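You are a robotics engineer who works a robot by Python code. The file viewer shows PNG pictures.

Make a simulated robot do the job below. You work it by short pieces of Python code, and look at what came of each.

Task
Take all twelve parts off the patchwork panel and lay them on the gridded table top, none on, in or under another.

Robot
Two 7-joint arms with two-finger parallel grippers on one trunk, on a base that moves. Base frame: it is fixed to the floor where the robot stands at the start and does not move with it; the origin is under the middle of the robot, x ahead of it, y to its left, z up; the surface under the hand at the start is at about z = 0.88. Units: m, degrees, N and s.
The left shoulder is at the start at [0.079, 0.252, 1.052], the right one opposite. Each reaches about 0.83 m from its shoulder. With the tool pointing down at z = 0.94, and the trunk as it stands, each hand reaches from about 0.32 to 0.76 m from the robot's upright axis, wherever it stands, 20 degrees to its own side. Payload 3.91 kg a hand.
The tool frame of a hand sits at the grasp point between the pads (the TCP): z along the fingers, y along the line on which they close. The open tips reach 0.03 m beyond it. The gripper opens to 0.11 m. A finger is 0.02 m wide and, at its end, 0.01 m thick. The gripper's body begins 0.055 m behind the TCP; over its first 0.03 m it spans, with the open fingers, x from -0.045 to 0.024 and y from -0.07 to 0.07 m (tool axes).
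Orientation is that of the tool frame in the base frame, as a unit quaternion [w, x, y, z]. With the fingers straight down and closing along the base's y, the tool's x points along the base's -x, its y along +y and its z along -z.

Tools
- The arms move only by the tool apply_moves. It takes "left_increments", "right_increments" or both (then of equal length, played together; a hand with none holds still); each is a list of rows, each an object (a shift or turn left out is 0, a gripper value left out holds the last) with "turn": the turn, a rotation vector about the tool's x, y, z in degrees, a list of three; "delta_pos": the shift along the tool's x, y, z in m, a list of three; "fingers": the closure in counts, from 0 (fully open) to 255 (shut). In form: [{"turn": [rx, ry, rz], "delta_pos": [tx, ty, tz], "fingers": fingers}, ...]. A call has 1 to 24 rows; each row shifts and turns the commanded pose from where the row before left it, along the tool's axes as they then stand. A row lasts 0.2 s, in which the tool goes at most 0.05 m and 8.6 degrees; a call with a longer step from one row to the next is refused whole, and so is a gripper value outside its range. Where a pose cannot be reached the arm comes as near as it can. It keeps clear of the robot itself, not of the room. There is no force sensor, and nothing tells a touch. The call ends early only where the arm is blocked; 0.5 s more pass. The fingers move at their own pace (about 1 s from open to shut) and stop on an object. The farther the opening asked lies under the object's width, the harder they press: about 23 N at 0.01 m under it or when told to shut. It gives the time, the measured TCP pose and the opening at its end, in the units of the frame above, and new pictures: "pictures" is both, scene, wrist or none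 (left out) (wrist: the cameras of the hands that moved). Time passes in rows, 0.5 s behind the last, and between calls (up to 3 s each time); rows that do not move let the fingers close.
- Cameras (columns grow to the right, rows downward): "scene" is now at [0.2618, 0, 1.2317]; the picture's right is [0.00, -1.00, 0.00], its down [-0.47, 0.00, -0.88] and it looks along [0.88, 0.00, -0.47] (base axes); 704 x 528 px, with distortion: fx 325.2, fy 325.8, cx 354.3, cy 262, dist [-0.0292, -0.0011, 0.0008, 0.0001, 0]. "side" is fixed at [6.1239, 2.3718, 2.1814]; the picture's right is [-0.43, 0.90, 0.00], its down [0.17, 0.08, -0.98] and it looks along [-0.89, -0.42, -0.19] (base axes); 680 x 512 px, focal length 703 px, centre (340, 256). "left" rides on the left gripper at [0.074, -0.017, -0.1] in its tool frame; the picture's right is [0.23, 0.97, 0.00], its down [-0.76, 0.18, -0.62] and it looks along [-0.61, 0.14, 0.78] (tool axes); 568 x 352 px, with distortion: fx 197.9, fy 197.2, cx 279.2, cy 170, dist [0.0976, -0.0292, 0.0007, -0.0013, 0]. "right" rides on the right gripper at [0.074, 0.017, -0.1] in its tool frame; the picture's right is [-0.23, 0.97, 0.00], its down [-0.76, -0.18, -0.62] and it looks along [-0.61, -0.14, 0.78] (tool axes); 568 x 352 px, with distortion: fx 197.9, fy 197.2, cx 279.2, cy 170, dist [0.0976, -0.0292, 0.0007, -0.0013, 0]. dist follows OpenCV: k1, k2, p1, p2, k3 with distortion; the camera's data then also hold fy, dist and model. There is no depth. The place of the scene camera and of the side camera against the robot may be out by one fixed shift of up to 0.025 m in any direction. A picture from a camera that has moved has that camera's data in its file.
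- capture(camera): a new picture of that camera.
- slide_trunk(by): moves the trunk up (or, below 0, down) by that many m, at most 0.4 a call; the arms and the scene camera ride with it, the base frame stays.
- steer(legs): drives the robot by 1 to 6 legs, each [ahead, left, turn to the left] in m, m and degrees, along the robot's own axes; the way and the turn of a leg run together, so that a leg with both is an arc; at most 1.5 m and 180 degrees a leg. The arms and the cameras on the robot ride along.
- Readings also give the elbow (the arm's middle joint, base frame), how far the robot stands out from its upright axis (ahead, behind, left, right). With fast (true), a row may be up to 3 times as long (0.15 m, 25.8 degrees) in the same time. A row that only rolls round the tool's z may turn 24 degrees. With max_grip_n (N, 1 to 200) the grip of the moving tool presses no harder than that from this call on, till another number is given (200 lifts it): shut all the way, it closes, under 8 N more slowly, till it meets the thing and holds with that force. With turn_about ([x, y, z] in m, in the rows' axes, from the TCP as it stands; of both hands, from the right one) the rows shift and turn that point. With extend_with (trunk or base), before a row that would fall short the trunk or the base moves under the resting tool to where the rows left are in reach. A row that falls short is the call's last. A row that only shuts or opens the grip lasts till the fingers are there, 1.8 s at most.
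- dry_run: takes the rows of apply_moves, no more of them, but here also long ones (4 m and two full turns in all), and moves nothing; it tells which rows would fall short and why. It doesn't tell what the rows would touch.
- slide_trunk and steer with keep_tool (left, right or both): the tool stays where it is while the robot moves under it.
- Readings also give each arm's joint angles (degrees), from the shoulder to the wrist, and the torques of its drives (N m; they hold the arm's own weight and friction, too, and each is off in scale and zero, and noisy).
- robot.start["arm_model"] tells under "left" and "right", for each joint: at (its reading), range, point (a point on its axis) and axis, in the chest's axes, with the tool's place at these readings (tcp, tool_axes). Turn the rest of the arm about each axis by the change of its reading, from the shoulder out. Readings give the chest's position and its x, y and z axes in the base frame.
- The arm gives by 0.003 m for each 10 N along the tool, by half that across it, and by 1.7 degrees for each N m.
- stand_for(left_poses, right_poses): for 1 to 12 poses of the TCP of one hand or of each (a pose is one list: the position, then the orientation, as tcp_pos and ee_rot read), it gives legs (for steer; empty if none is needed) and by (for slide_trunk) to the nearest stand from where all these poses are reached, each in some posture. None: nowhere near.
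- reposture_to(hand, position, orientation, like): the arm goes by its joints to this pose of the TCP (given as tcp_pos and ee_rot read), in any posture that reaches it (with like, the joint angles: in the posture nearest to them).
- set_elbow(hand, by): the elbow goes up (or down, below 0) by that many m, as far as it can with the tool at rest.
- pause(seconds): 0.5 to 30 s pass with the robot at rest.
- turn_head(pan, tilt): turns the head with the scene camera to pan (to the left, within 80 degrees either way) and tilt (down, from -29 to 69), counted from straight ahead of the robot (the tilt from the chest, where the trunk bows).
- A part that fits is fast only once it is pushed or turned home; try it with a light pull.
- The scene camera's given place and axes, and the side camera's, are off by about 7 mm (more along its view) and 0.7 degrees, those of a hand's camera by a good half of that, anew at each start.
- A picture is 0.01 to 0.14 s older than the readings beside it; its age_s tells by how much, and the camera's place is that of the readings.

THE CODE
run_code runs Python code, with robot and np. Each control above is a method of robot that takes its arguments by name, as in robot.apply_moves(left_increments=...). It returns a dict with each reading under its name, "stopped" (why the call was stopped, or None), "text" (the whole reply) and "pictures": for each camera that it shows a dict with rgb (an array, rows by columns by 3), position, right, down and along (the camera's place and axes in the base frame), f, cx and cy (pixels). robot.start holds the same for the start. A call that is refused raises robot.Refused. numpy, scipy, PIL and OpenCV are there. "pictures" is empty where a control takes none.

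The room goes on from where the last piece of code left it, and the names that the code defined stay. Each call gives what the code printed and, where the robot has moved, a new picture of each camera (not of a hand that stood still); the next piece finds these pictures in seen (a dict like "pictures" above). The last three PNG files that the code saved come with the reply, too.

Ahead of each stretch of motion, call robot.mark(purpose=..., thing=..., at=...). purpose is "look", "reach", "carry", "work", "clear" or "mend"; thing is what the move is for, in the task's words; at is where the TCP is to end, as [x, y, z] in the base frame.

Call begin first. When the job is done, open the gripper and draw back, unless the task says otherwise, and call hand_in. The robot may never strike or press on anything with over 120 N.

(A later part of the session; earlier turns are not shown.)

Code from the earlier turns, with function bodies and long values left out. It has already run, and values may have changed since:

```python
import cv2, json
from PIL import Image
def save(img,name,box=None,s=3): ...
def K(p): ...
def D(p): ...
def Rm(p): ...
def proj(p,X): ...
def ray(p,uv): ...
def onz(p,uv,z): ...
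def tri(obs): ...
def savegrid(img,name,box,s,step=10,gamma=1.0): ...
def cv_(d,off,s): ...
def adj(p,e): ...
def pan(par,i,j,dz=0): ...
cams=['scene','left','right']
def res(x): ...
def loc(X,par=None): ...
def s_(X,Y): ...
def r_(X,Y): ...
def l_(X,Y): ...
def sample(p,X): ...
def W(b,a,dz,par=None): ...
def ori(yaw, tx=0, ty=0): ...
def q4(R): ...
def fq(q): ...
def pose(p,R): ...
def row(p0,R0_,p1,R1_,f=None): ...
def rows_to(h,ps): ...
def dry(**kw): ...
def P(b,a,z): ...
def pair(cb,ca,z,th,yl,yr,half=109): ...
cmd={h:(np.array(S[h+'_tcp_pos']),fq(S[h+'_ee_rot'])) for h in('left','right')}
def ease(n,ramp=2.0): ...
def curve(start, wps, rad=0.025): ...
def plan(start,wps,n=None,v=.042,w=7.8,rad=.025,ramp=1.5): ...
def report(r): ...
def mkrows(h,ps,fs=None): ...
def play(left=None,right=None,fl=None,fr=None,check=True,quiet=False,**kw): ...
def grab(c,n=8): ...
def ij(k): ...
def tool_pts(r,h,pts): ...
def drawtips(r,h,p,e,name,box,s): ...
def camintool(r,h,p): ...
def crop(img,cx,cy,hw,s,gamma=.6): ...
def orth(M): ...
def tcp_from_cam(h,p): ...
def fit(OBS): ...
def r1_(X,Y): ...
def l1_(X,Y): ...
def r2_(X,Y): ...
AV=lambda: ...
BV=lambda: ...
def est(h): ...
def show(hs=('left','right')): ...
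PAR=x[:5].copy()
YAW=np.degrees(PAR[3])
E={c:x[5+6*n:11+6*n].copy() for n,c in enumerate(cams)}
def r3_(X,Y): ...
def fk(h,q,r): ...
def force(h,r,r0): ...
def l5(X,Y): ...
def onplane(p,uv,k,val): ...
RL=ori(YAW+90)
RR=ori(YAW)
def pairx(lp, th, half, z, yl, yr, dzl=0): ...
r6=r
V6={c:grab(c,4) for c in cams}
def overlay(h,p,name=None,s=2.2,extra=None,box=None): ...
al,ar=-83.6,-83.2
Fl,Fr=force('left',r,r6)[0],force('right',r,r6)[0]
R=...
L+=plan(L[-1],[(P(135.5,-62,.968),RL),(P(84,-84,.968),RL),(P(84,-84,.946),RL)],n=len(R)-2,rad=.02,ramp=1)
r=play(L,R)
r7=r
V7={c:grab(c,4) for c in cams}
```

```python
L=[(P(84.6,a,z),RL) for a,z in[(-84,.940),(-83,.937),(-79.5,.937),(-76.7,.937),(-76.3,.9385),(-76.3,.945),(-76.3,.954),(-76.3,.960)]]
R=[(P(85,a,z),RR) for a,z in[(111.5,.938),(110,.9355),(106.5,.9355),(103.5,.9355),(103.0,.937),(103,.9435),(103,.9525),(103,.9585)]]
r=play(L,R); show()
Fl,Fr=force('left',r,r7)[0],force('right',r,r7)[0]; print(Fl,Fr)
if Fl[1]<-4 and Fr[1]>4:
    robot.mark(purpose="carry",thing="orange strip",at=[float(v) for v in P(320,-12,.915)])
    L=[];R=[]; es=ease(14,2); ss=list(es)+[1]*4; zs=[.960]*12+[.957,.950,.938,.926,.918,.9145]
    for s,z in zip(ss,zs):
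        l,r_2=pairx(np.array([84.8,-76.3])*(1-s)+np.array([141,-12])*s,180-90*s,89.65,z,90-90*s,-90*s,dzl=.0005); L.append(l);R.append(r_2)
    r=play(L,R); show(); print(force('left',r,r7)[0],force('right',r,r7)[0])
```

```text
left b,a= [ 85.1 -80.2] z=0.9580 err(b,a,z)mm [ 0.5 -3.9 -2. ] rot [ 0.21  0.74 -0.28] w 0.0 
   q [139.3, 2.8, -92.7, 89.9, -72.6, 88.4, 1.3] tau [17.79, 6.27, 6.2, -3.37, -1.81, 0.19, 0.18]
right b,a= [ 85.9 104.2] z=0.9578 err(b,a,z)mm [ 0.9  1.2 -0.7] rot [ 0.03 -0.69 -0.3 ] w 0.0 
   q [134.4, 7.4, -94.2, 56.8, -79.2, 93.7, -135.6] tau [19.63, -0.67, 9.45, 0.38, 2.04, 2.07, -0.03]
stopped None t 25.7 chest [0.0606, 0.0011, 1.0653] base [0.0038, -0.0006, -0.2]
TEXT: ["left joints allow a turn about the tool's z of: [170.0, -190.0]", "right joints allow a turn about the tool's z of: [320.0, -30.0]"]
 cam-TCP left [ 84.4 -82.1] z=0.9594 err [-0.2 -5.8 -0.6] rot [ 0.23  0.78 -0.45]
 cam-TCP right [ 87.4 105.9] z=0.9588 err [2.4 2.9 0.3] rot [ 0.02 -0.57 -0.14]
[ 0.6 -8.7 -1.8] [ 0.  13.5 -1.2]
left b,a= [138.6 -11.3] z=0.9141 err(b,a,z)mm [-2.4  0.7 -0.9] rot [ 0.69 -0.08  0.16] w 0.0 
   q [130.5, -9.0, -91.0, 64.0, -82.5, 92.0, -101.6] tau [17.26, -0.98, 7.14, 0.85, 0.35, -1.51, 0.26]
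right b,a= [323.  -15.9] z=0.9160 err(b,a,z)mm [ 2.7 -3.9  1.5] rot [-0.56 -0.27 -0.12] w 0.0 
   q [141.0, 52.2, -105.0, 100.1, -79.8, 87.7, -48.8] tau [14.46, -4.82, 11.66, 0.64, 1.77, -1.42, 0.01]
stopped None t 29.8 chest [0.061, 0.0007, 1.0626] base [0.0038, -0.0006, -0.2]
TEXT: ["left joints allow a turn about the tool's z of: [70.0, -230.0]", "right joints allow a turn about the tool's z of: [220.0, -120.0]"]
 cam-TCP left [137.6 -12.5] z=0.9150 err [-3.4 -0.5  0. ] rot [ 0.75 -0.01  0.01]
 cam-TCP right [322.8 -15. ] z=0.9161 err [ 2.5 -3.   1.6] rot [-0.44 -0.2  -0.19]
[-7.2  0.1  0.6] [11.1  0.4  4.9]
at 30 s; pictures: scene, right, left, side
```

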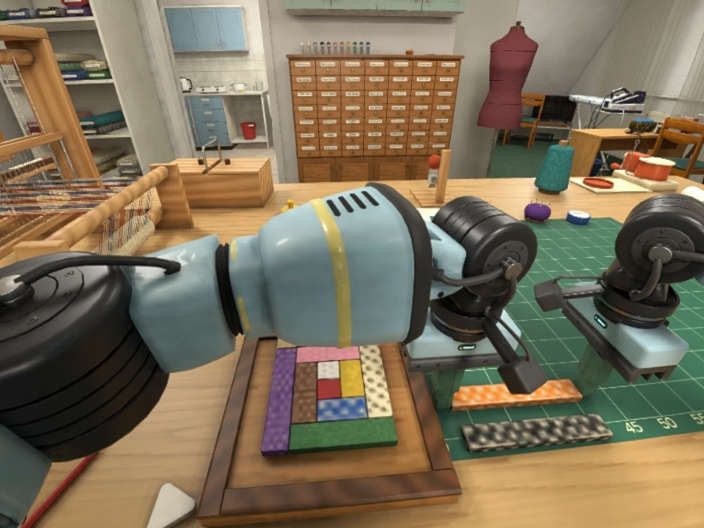

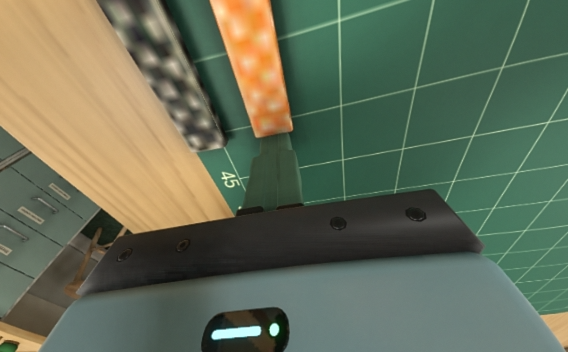

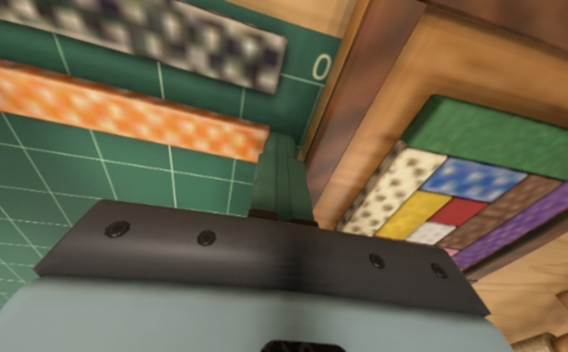

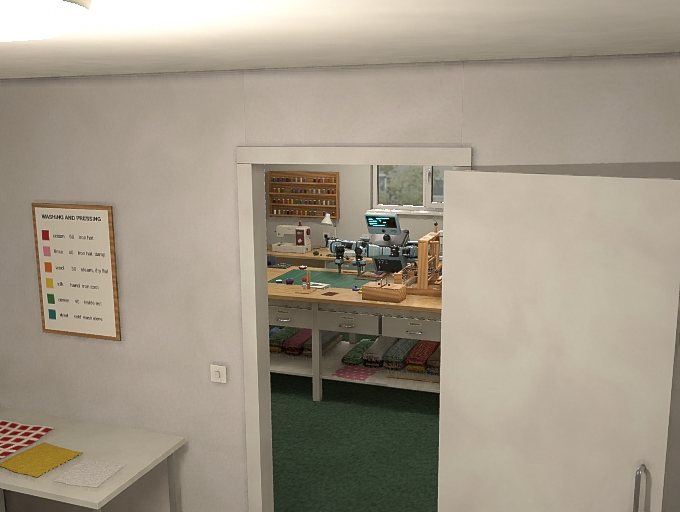

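```python
R0L=ori(YAW); R90=ori(YAW-90)
def cnt(w): return int(round(255*(1-w/110)))
robot.mark(purpose="reach",thing="tan strip",at=[float(v) for v in P(-84,84,.936)])
L=[(P(137.5,-12,.915),R0L),(P(135,-12,.920),R0L)]; R=[(P(326,-12,.915),R90),(P(331,-12,.920),R90)]
L+=plan(L[-1],[(P(135,-12,.970),R0L),(P(-84.5,84,.970),R0L),(P(-84.5,84,.950),R0L)],rad=.025,ramp=1,v=.044)+[(P(-84.5,84,.940),R0L),(P(-84.5,84,.9355),R0L)]
R+=plan(R[-1],[(P(331,-12,.970),R90),(P(190,84,.975),R90)],n=len(L)-2,rad=.03,ramp=1)
r=play(L,R,fr={5:cnt(43)}); show(); r8=r
V8={c:grab(c,4) for c in cams}
overlay('left',V8['left'],'a.png');overlay('right',V8['right'],'b.png');
```

```text
left b,a= [-85.   83.4] z=0.9326 err(b,a,z)mm [-0.5 -0.6 -2.9] rot [0.11 0.01 0.04] w 0.0 
   q [130.4, 22.7, -89.8, 77.9, -83.9, 94.7, -119.2] tau [19.27, 0.6, 6.86, 0.71, 0.14, 0.07, 0.22]
right b,a= [189.3  81.7] z=0.9731 err(b,a,z)mm [-0.7 -2.3 -1.9] rot [-0.01  0.16 -0.12] w 0.0433 
   q [139.9, 23.6, -99.7, 71.0, -74.3, 92.7, -48.7] tau [19.39, 0.48, 10.35, -3.08, -0.03, -0.14, 0.06]
stopped None t 32.5 chest [0.0616, 0.0006, 1.0639] base [0.0038, -0.0006, -0.2]
TEXT: ["left joints allow a turn about the tool's z of: [50.0, -290.0]", "right joints allow a turn about the tool's z of: [230.0, -120.0]"]
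 cam-TCP left [-85.6  84.6] z=0.9322 err [-1.1  0.6 -3.3] rot [ 0.23 -0.07 -0.01]
 cam-TCP right [189.   82.4] z=0.9725 err [-1.  -1.6 -2.5] rot [-0.1   0.11 -0.14]
at 32 s; pictures: scene, right, left, side, a.png, b.png
```

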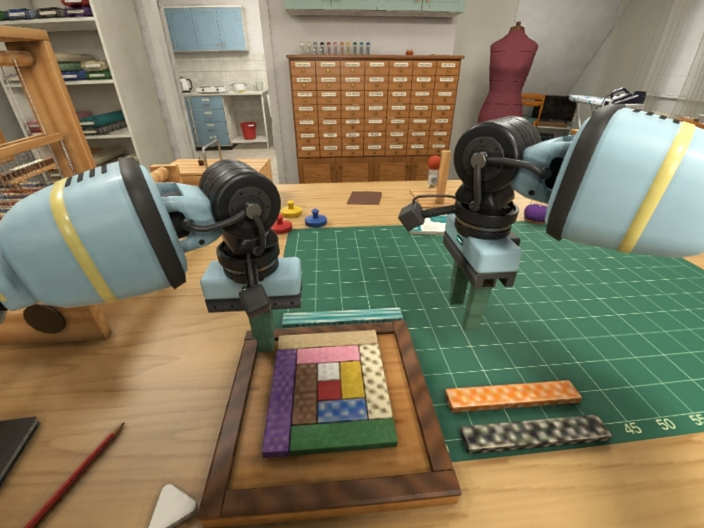

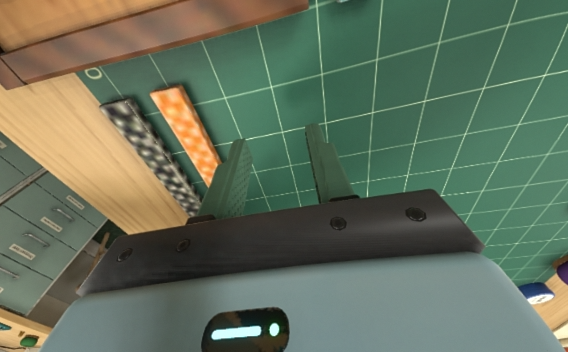

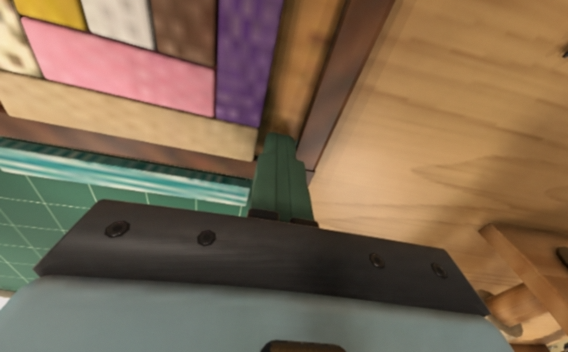

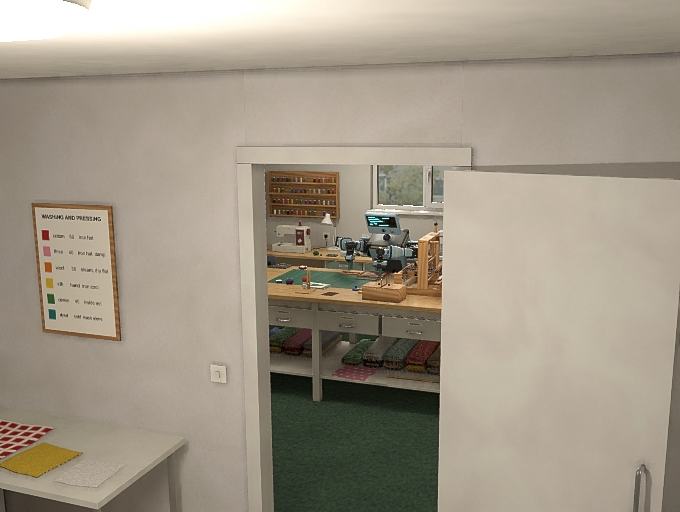

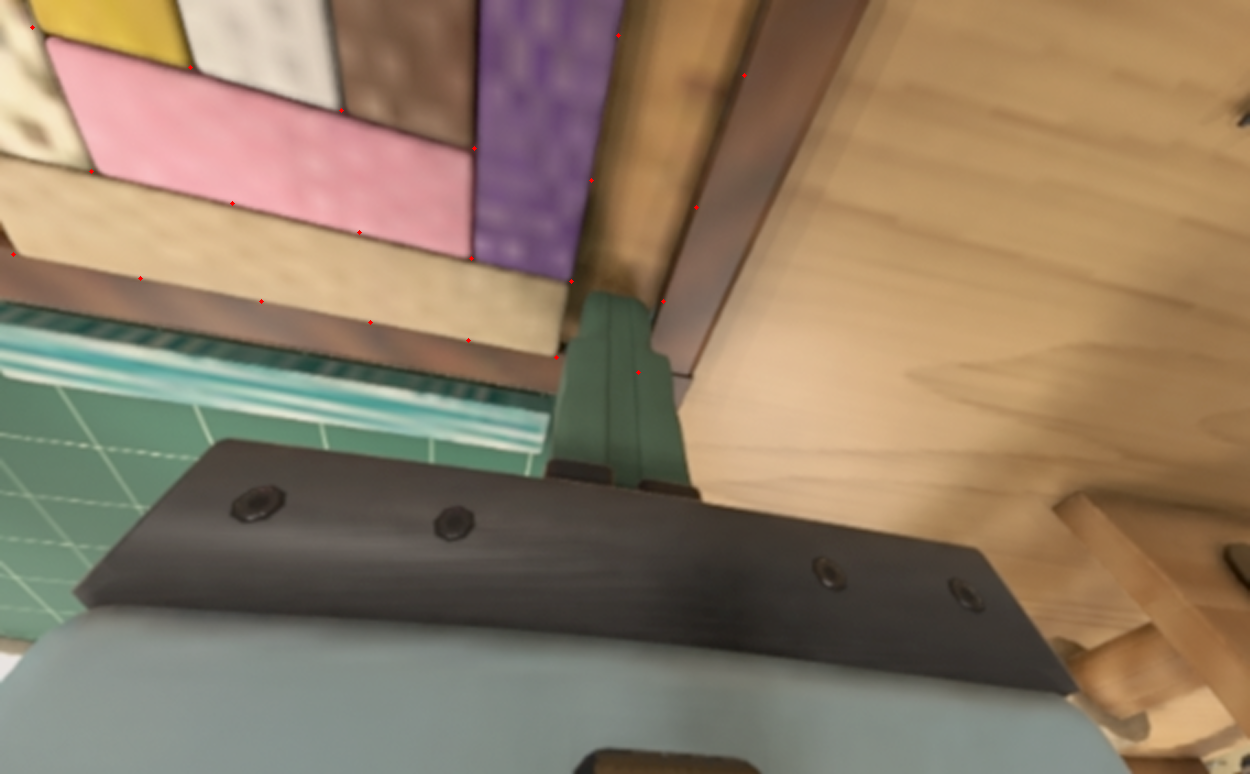

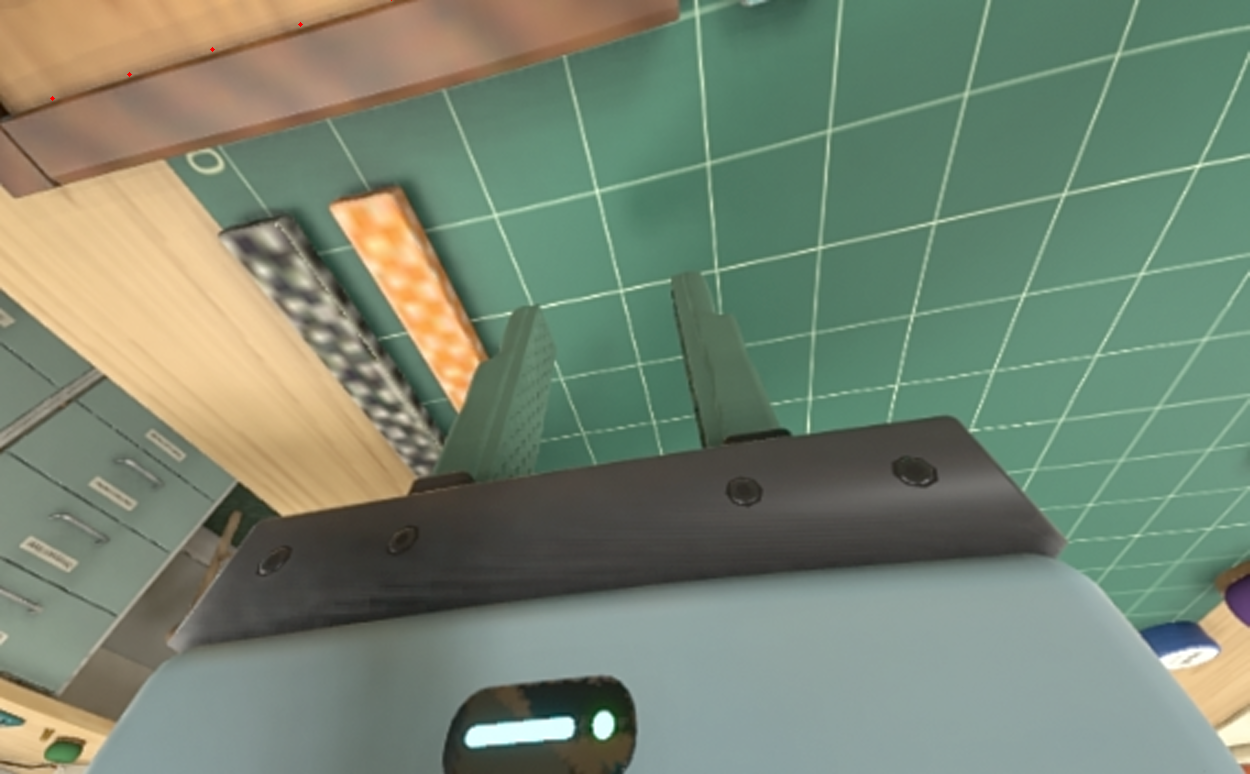

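```python
def rebase(h,k=.6):
    t,Rt=est(h); cmd[h]=(cmd[h][0]+k*(t-cmd[h][0]),cmd[h][1])
rebase('left',.7); rebase('right',.4)
robot.mark(purpose="work",thing="tan strip and purple strip",at=[float(v) for v in P(-57,54,.935)])
z=.935
L=[(P(b,a,z),R0L) for b,a in[(-79,84),(-70,84),(-61,84),(-55,84),(-53,84),(-55.5,83),(-57,78),(-57,70),(-57,62),(-57,56),(-57,54)]]
r=play(left=L); show(('left',)); print(force('left',r,r8)[0])
robot.mark(purpose="reach",thing="tan strip",at=[float(v) for v in P(86,84,.936)])
L=plan(cmd['left'],[(P(-58,57,.975),R0L),(P(-205,30,.99),R0L)],n=7,rad=.025,ramp=1.5)
R=[cmd['right']]+plan(cmd['right'],[(P(86,84,.972),R90),(P(86,84,.947),R90)],n=6,rad=.02,ramp=1.5)
r=play(L,R); show(); r9=r
V9={c:grab(c,4) for c in cams}
overlay('right',V9['right'],'a.png');overlay('scene',V9['scene'],'b.png',s=4,box=(190,290,470,528));
```

```text
left b,a= [-56.   53.2] z=0.9366 err(b,a,z)mm [ 1.  -0.8  1.6] rot [ 0.12 -0.11  0.04] w 0.0 
   q [131.7, 21.1, -90.3, 83.1, -82.3, 94.0, -112.4] tau [17.92, -0.11, 7.13, 0.2, 0.2, 0.2, 0.21]
right b,a= [189.7  81.5] z=0.9731 err(b,a,z)mm [ 0.1 -1.9 -0.9] rot [ 0.16  0.01 -0.12] w 0.0433 
   q [140.1, 23.7, -99.6, 71.2, -74.3, 92.7, -48.7] tau [19.5, -0.1, 10.53, -3.41, 0.08, 0.06, 0.02]
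stopped None t 34.9 chest [0.0638, -0.0002, 1.0611] base [0.0038, -0.0006, -0.2]
TEXT: ["left joints allow a turn about the tool's z of: [60.0, -290.0]"]
 cam-TCP left [-57.5  54.6] z=0.9375 err [-0.5  0.6  2.5] rot [ 0.19 -0.1   0.07]
[0.3 0.4 0.8]
left b,a= [-205.6   29.8] z=0.9911 err(b,a,z)mm [-0.6 -0.2  1.1] rot [ 0.12 -0.11  0.04] w 0.0 
   q [135.8, 44.2, -86.2, 97.8, -78.9, 101.5, -119.7] tau [15.5, -1.65, 6.96, -0.45, 0.15, 0.2, 0.15]
right b,a= [86.4 82.2] z=0.9474 err(b,a,z)mm [ 0.4 -1.8  0.4] rot [ 0.    0.   -0.12] w 0.0433 
   q [137.1, 10.4, -99.7, 65.3, -74.3, 89.6, -41.4] tau [19.76, 1.1, 9.92, -3.61, 0.15, -0.02, -0.02]
stopped None t 36.7 chest [0.0604, 0.0, 1.065] base [0.0038, -0.0006, -0.2]
TEXT: ["left joints allow a turn about the tool's z of: [50.0, -300.0]", "right joints allow a turn about the tool's z of: [220.0, -130.0]"]
 cam-TCP left [-207.3   28.7] z=0.9921 err [-2.3 -1.3  2.1] rot [ 0.15 -0.08  0.02]
 cam-TCP right [86.7 84. ] z=0.9481 err [0.7 0.  1.1] rot [-0.09 -0.04 -0.1 ]
at 37 s; pictures: scene, right, left, side, a.png, b.png
```

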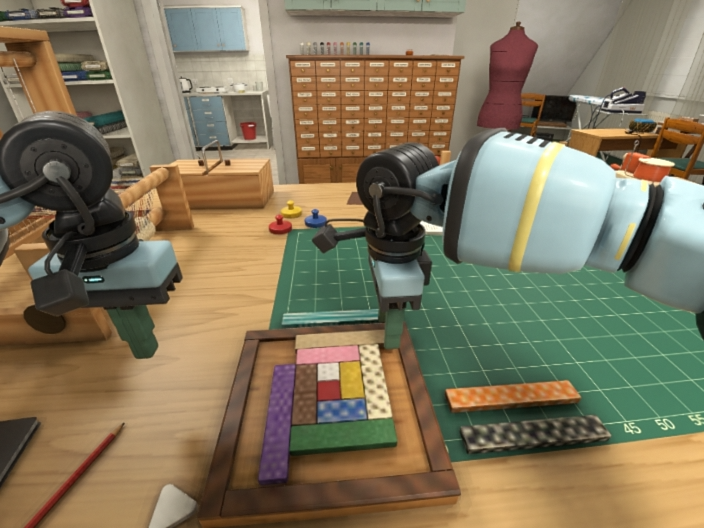

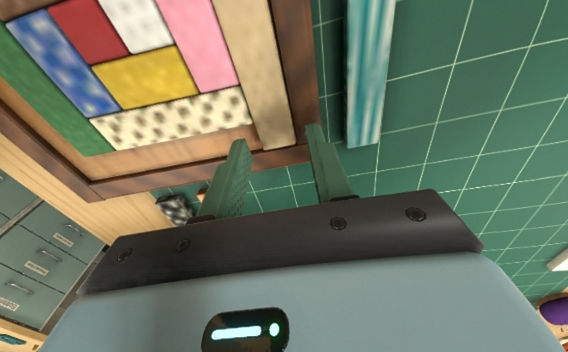

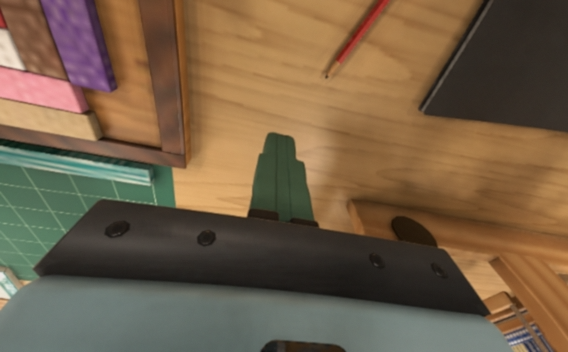

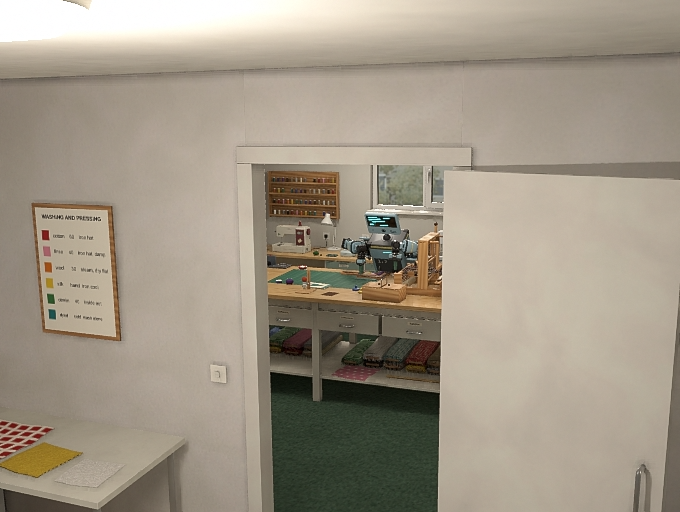

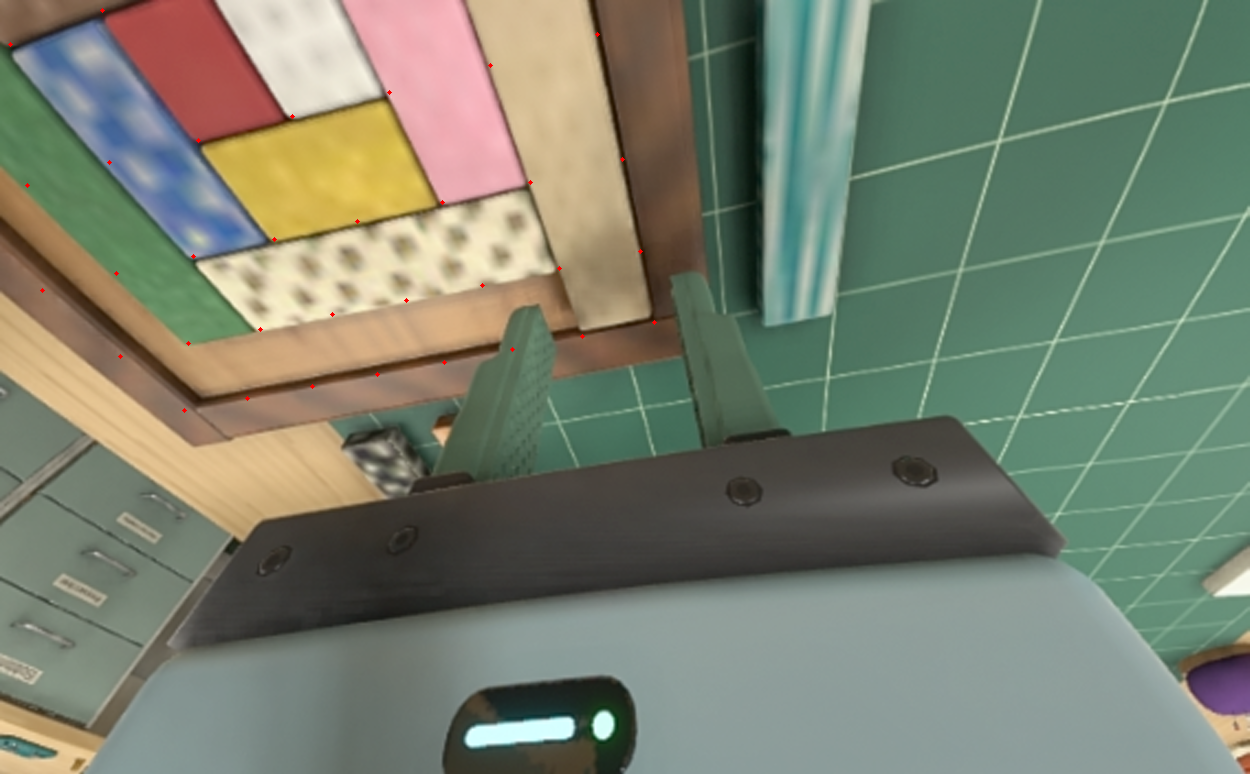

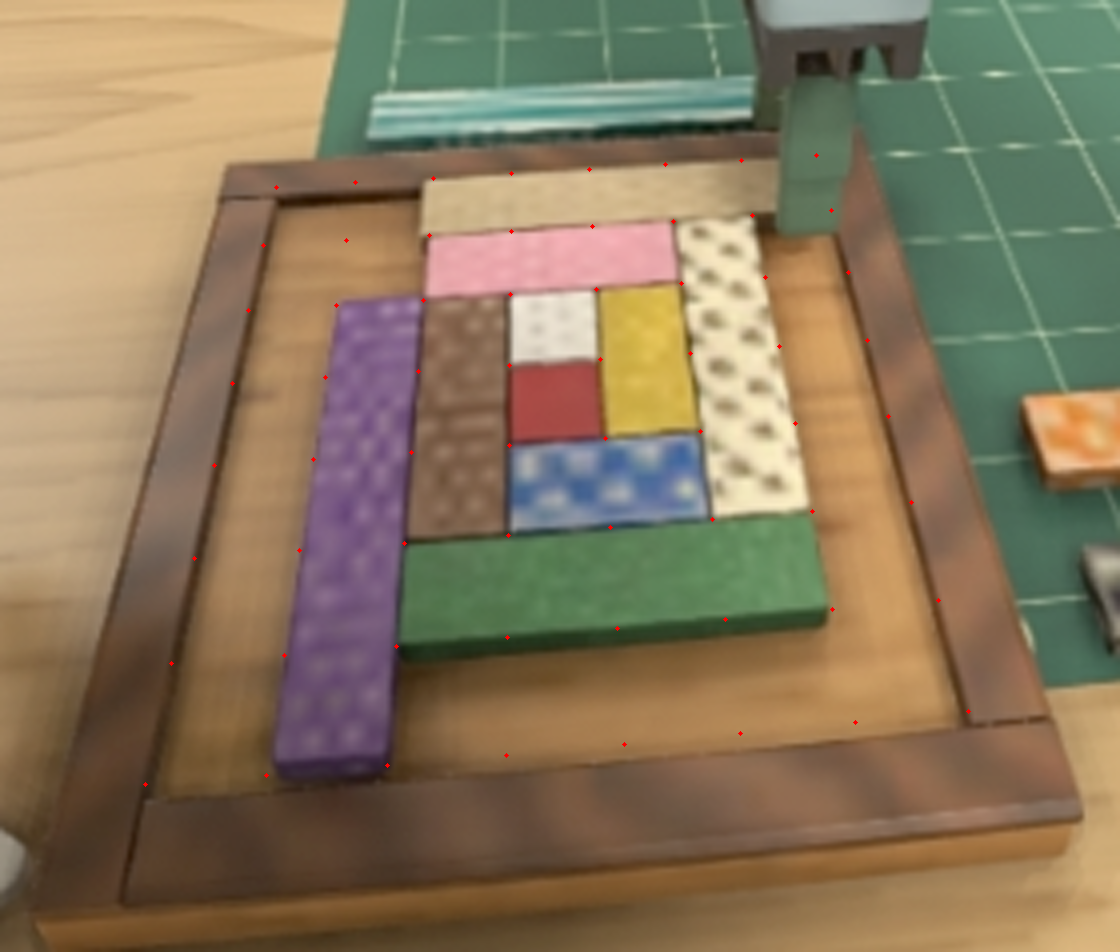

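```python
R=[(P(85,83.6,.939),R90),(P(85,83.6,.9345),R90),(P(85,83.6,.9345),R90)]
R+=[(P(85,83.6,z),R90) for z in(.937,.945,.955,.962)]
r=play(right=R,fr={2:255},max_grip_n=14); show(('right',))
V10={c:grab(c,4) for c in ('right','scene')}
savegrid(V10['right']['rgb'],'a.png',(150,0,400,220),4,gamma=.8);savegrid(V10['scene']['rgb'],'b.png',(230,270,470,450),5,gamma=.8)
```

```text
left b,a= [-205.4   29.9] z=0.9909 err(b,a,z)mm [-0.4 -0.1  0.9] rot [0.11 0.01 0.04] w 0.0 
   q [135.9, 44.1, -86.3, 97.7, -78.9, 101.5, -119.7] tau [15.59, -1.02, 7.08, -0.03, 0.17, 0.1, 0.18]
right b,a= [86.2 83. ] z=0.9639 err(b,a,z)mm [ 1.2 -0.6  1.9] rot [-0.08 -0.08 -0.04] w 0.0267 
   q [138.2, 10.3, -98.7, 64.8, -73.9, 91.2, -41.6] tau [20.84, 1.37, 10.37, -3.98, 0.16, 0.1, -0.02]
stopped None t 39.7 chest [0.0604, 0.0001, 1.065] base [0.0038, -0.0006, -0.2]
TEXT: ["right joints allow a turn about the tool's z of: [220.0, -130.0]"]
 cam-TCP right [87.1 83.5] z=0.9625 err [ 2.1 -0.1  0.5] rot [-0.04 -0.05 -0.08]
at 40 s; pictures: scene, right, side, a.png, b.png
```

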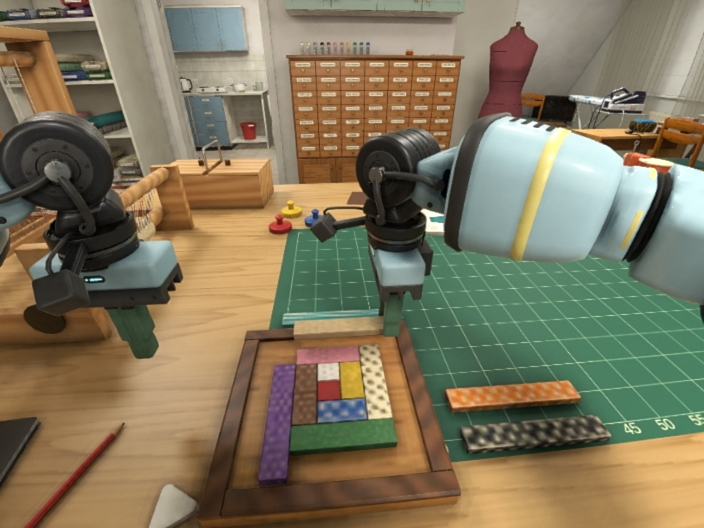

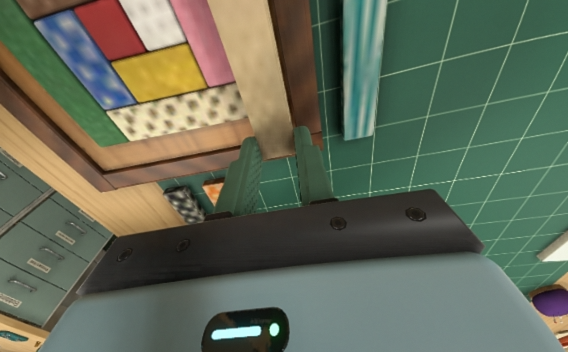

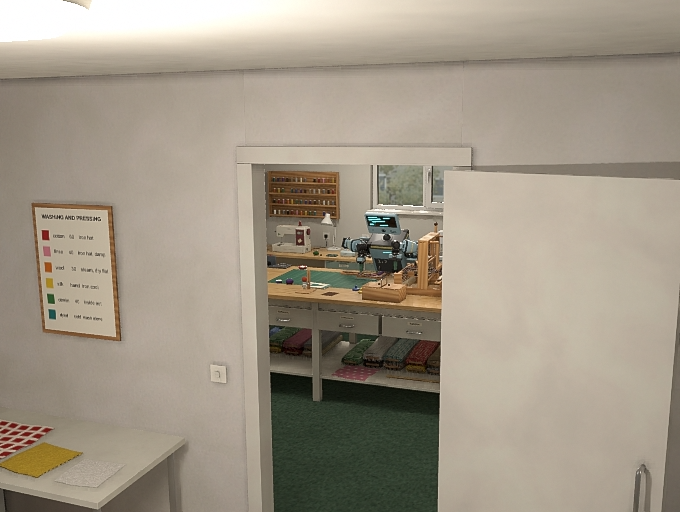

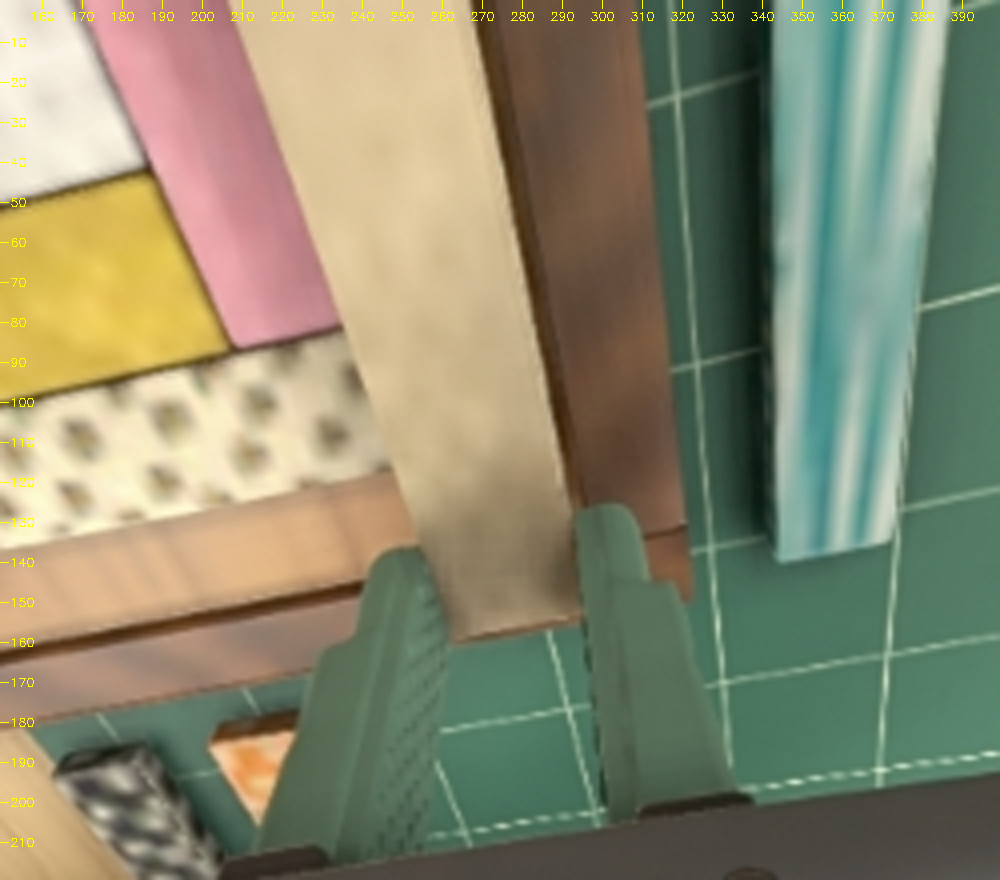

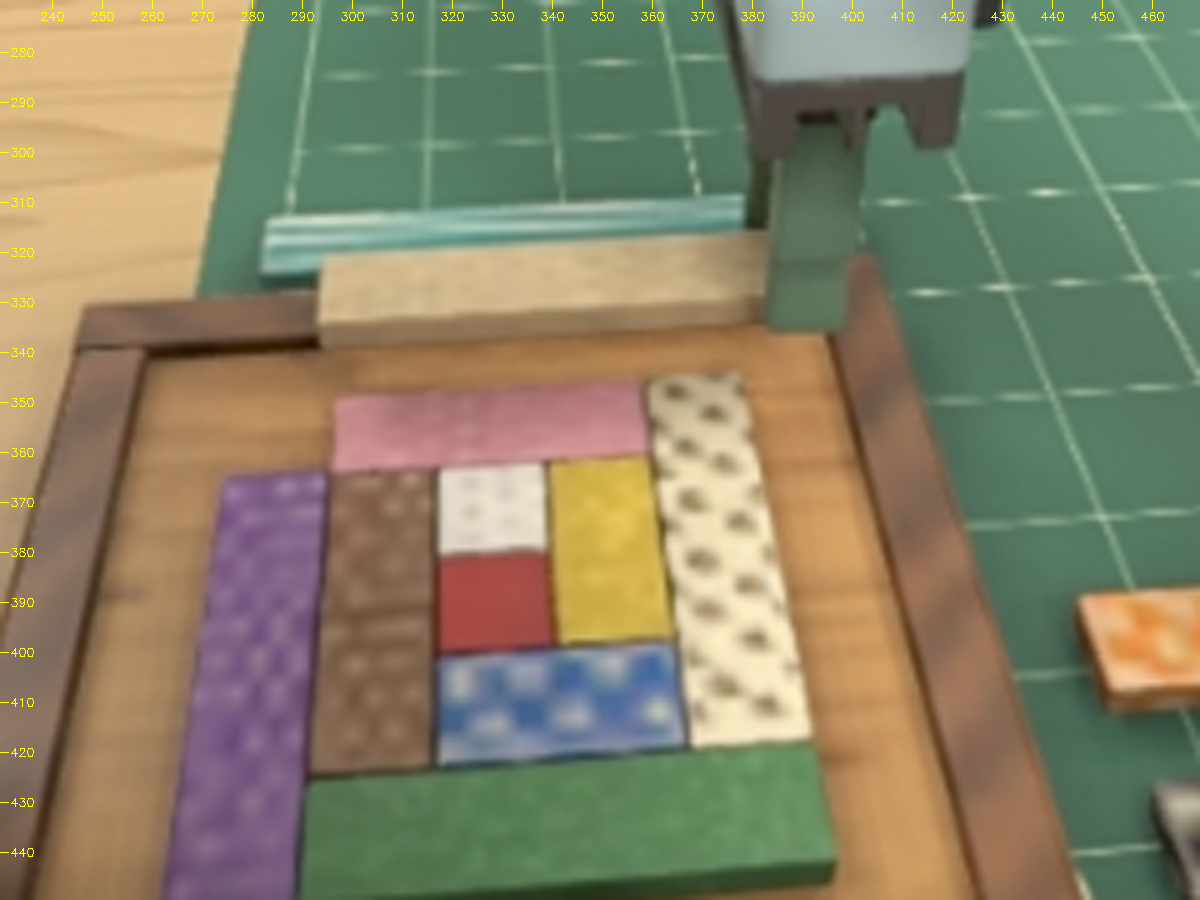

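```python
def place(b,a,R_,zp,via=(),zc=.966,v=.044,wopen=41,thing=''):
    robot.mark(purpose="carry",thing=thing,at=[float(x_) for x_ in P(b,a,zp)])
    T=plan(cmd['right'],list(via)+[(P(b,a,zc),R_),(P(b,a,zp+.009),R_)],v=v,rad=.022,ramp=1.2)+[(P(b,a,zp+.002),R_),(P(b,a,zp),R_)]
    r=play(right=T,quiet=True); t,_=est('right'); print('placed at',loc(t)[:2],round(t[2],4),'cmd z',zp,'w',r['right_width'],r['stopped']); return r
def leave_to(b,a,R_,wrel,wnext,thing,zh=.948,zc=.970,zg=.934,v=.045,via=()):
    p,Rc=cmd['right']; q=p.copy(); q[2]=zc
    robot.mark(purpose="reach",thing=thing,at=[float(x_) for x_ in P(b,a,zg)])
    T=[(p,Rc)]+plan((p,Rc),[(q,Rc)]+list(via)+[(P(b,a,zc),R_),(P(b,a,zh),R_)],v=v,rad=.022,ramp=1.2)
    f={0:cnt(wrel)}
    if wnext!=wrel: f[3]=cnt(wnext)
    return play(right=T,fr=f)
r=place(287,40,R90,.9150,thing='tan strip')
if r['right_width']>.024:
    r=leave_to(-55.5,-84,R0L,42,42,'purple strip'); show(('right',))
    V11={c:grab(c,4) for c in ('right','scene')}
    overlay('right',V11['right'],'a.png');
```

```text
placed at [287.8  39.3] 0.9171 cmd z 0.915 w 0.0267 None
left b,a= [-206.5   28.5] z=0.9906 err(b,a,z)mm [-1.5 -1.5  0.6] rot [0.11 0.01 0.04] w 0.0 
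   q [137.1, 44.1, -87.9, 97.7, -78.2, 100.7, -119.9] tau [16.48, -0.71, 6.9, -0.23, 0.15, 0.19, 0.16]
right b,a= [-53.  -85.2] z=0.9509 err(b,a,z)mm [ 2.5 -1.2  2.9] rot [-0.23  0.1  -0.18] w 0.0418 
   q [138.0, 2.1, -91.3, 93.1, -74.6, 88.8, -94.5] tau [16.7, 2.67, 11.96, -3.14, 0.1, -0.1, 0.08]
stopped None t 45.7 chest [0.0618, 0.0004, 1.0644] base [0.0038, -0.0006, -0.2]
TEXT: ["right joints allow a turn about the tool's z of: [280.0, -80.0]"]
 cam-TCP right [-55.9 -84.1] z=0.9504 err [-0.4 -0.1  2.4] rot [-0.26  0.2  -0.17]
at 46 s; pictures: scene, right, side, a.png
```

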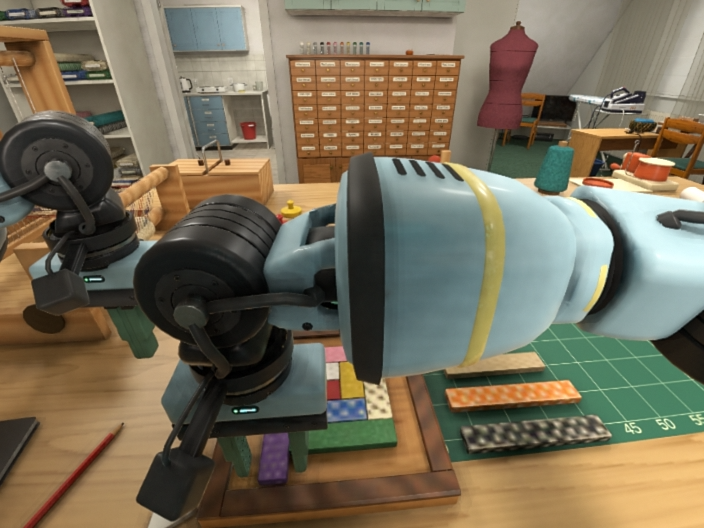

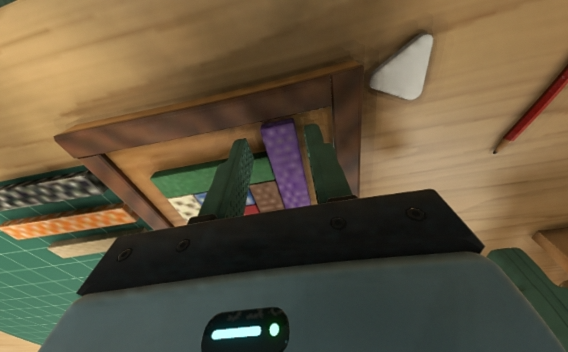

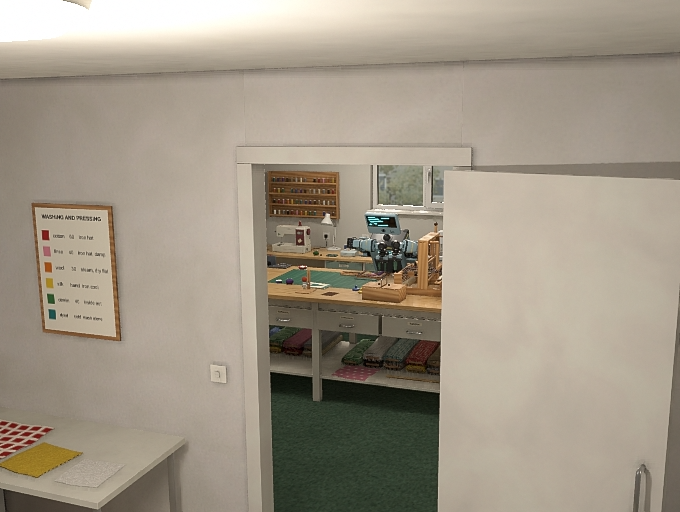

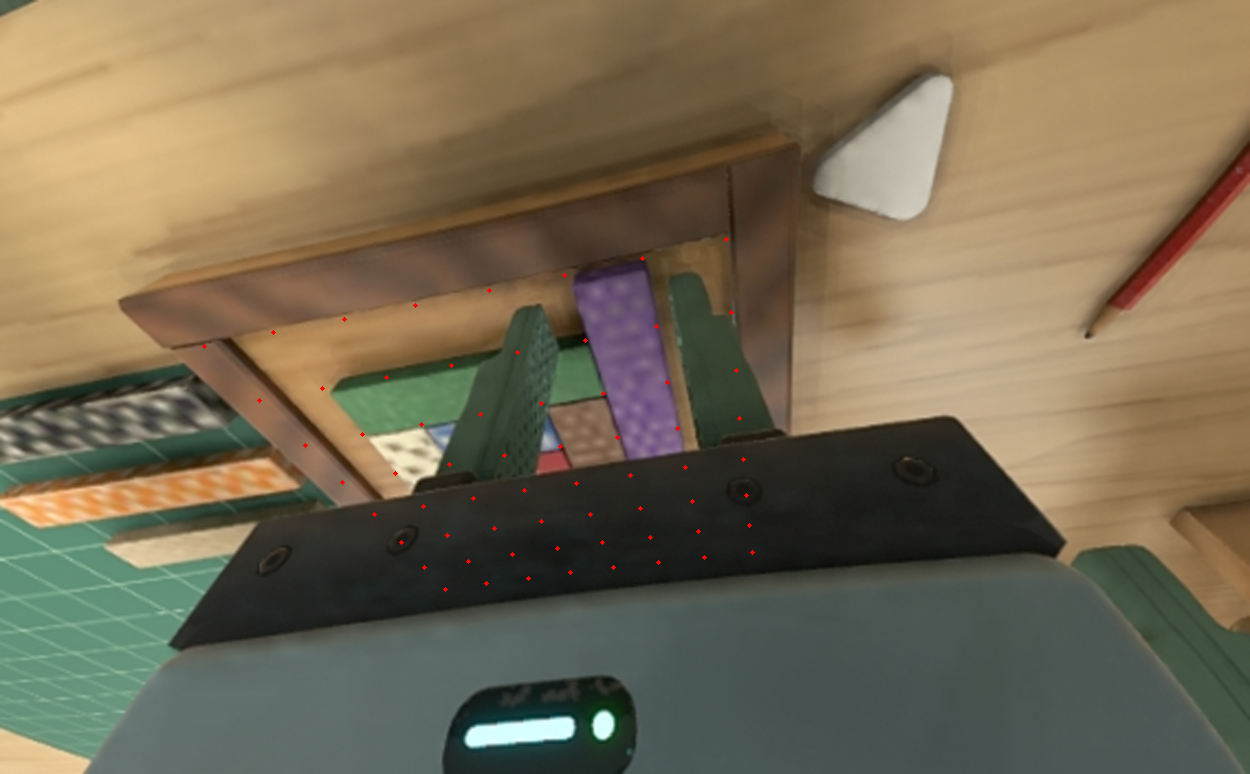

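```python
def grip(b,a,R_,zg=.934,lift=.956,**kw):
    p=cmd['right'][0]
    T=[(P(b,a,zg+.005),R_),(P(b,a,zg),R_),(P(b,a,zg),R_)]+[(P(b,a,z),R_) for z in(zg+.003,zg+.012,lift)]
    r=play(right=T,fr={2:255},quiet=True,**kw); t,_=est('right'); print('lifted at',loc(t)[:2],round(t[2],4),'w',r['right_width'],r['stopped']); return r
rebase('right',.7)
r=grip(-56.5,-83,R0L)
assert .024<r['right_width']<.030
pv=(P(-56.5,-83,.968),R0L)
r=place(163,92,R90,.9125,via=[pv],thing='purple strip')
V12={c:grab(c,4) for c in ('right','scene')}
```

```text
lifted at [-56.4 -83.3] 0.955 w 0.0269 None
placed at [164.9  90.3] 0.9136 cmd z 0.9125 w 0.0269 None
at 52 s; pictures: scene, right, side
```

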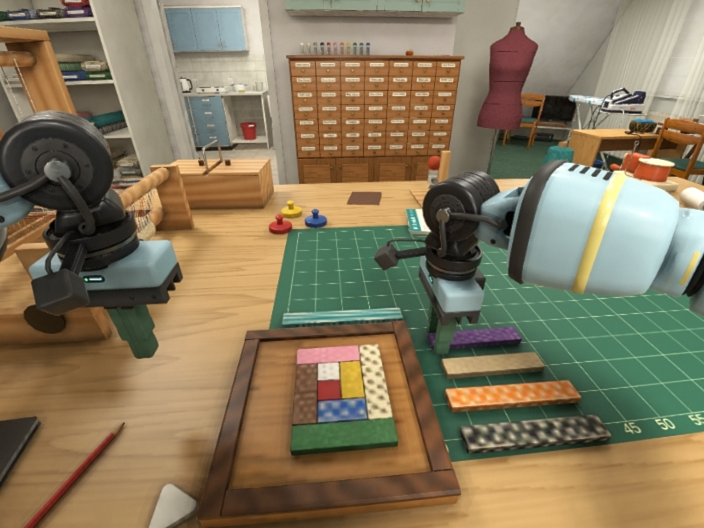

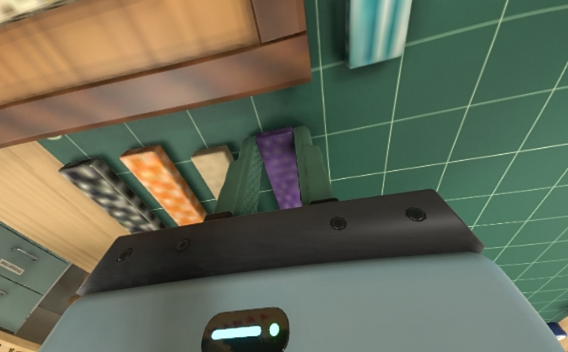

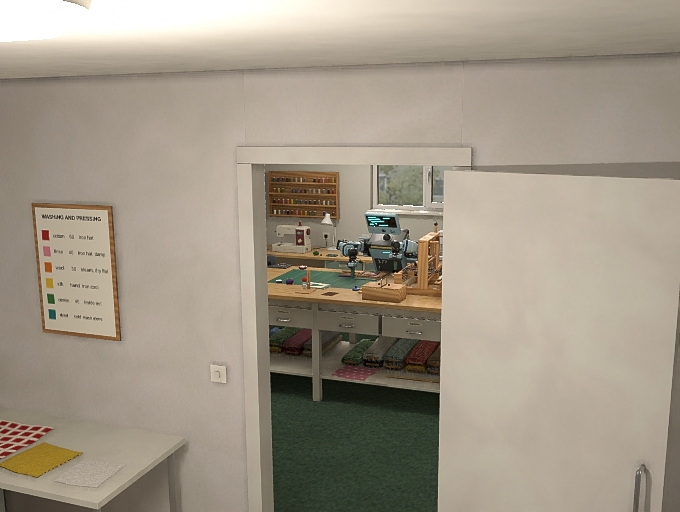

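```python
r=leave_to(84.5,-56,R90,41,0,'green strip',zh=.946,zg=.935); show(('right',)); r13=r
V13={c:grab(c,4) for c in ('right','scene')}
overlay('right',V13['right'],'a.png');
```

```text
left b,a= [-206.    30.1] z=0.9896 err(b,a,z)mm [-1.   0.1 -0.4] rot [0.11 0.01 0.04] w 0.0 
   q [137.3, 44.1, -87.8, 97.6, -78.0, 100.9, -119.9] tau [16.25, -1.15, 7.09, -0.34, 0.14, 0.12, 0.2]
right b,a= [ 86.1 -55. ] z=0.9427 err(b,a,z)mm [ 1.6  1.  -3.3] rot [-0.41  0.06 -0.12] w 0.0001 
   q [143.7, 23.5, -100.6, 104.3, -72.1, 83.8, -17.2] tau [17.28, 0.48, 10.88, -3.72, 0.05, -0.12, 0.06]
stopped None t 54.2 chest [0.0625, 0.0007, 1.0617] base [0.0038, -0.0006, -0.2]
TEXT: ["right joints allow a turn about the tool's z of: [200.0, -150.0]"]
 cam-TCP right [ 87.3 -53.2] z=0.9438 err [ 2.8  2.8 -2.2] rot [-0.33 -0.01  0.09]
at 54 s; pictures: scene, right, side, a.png
```

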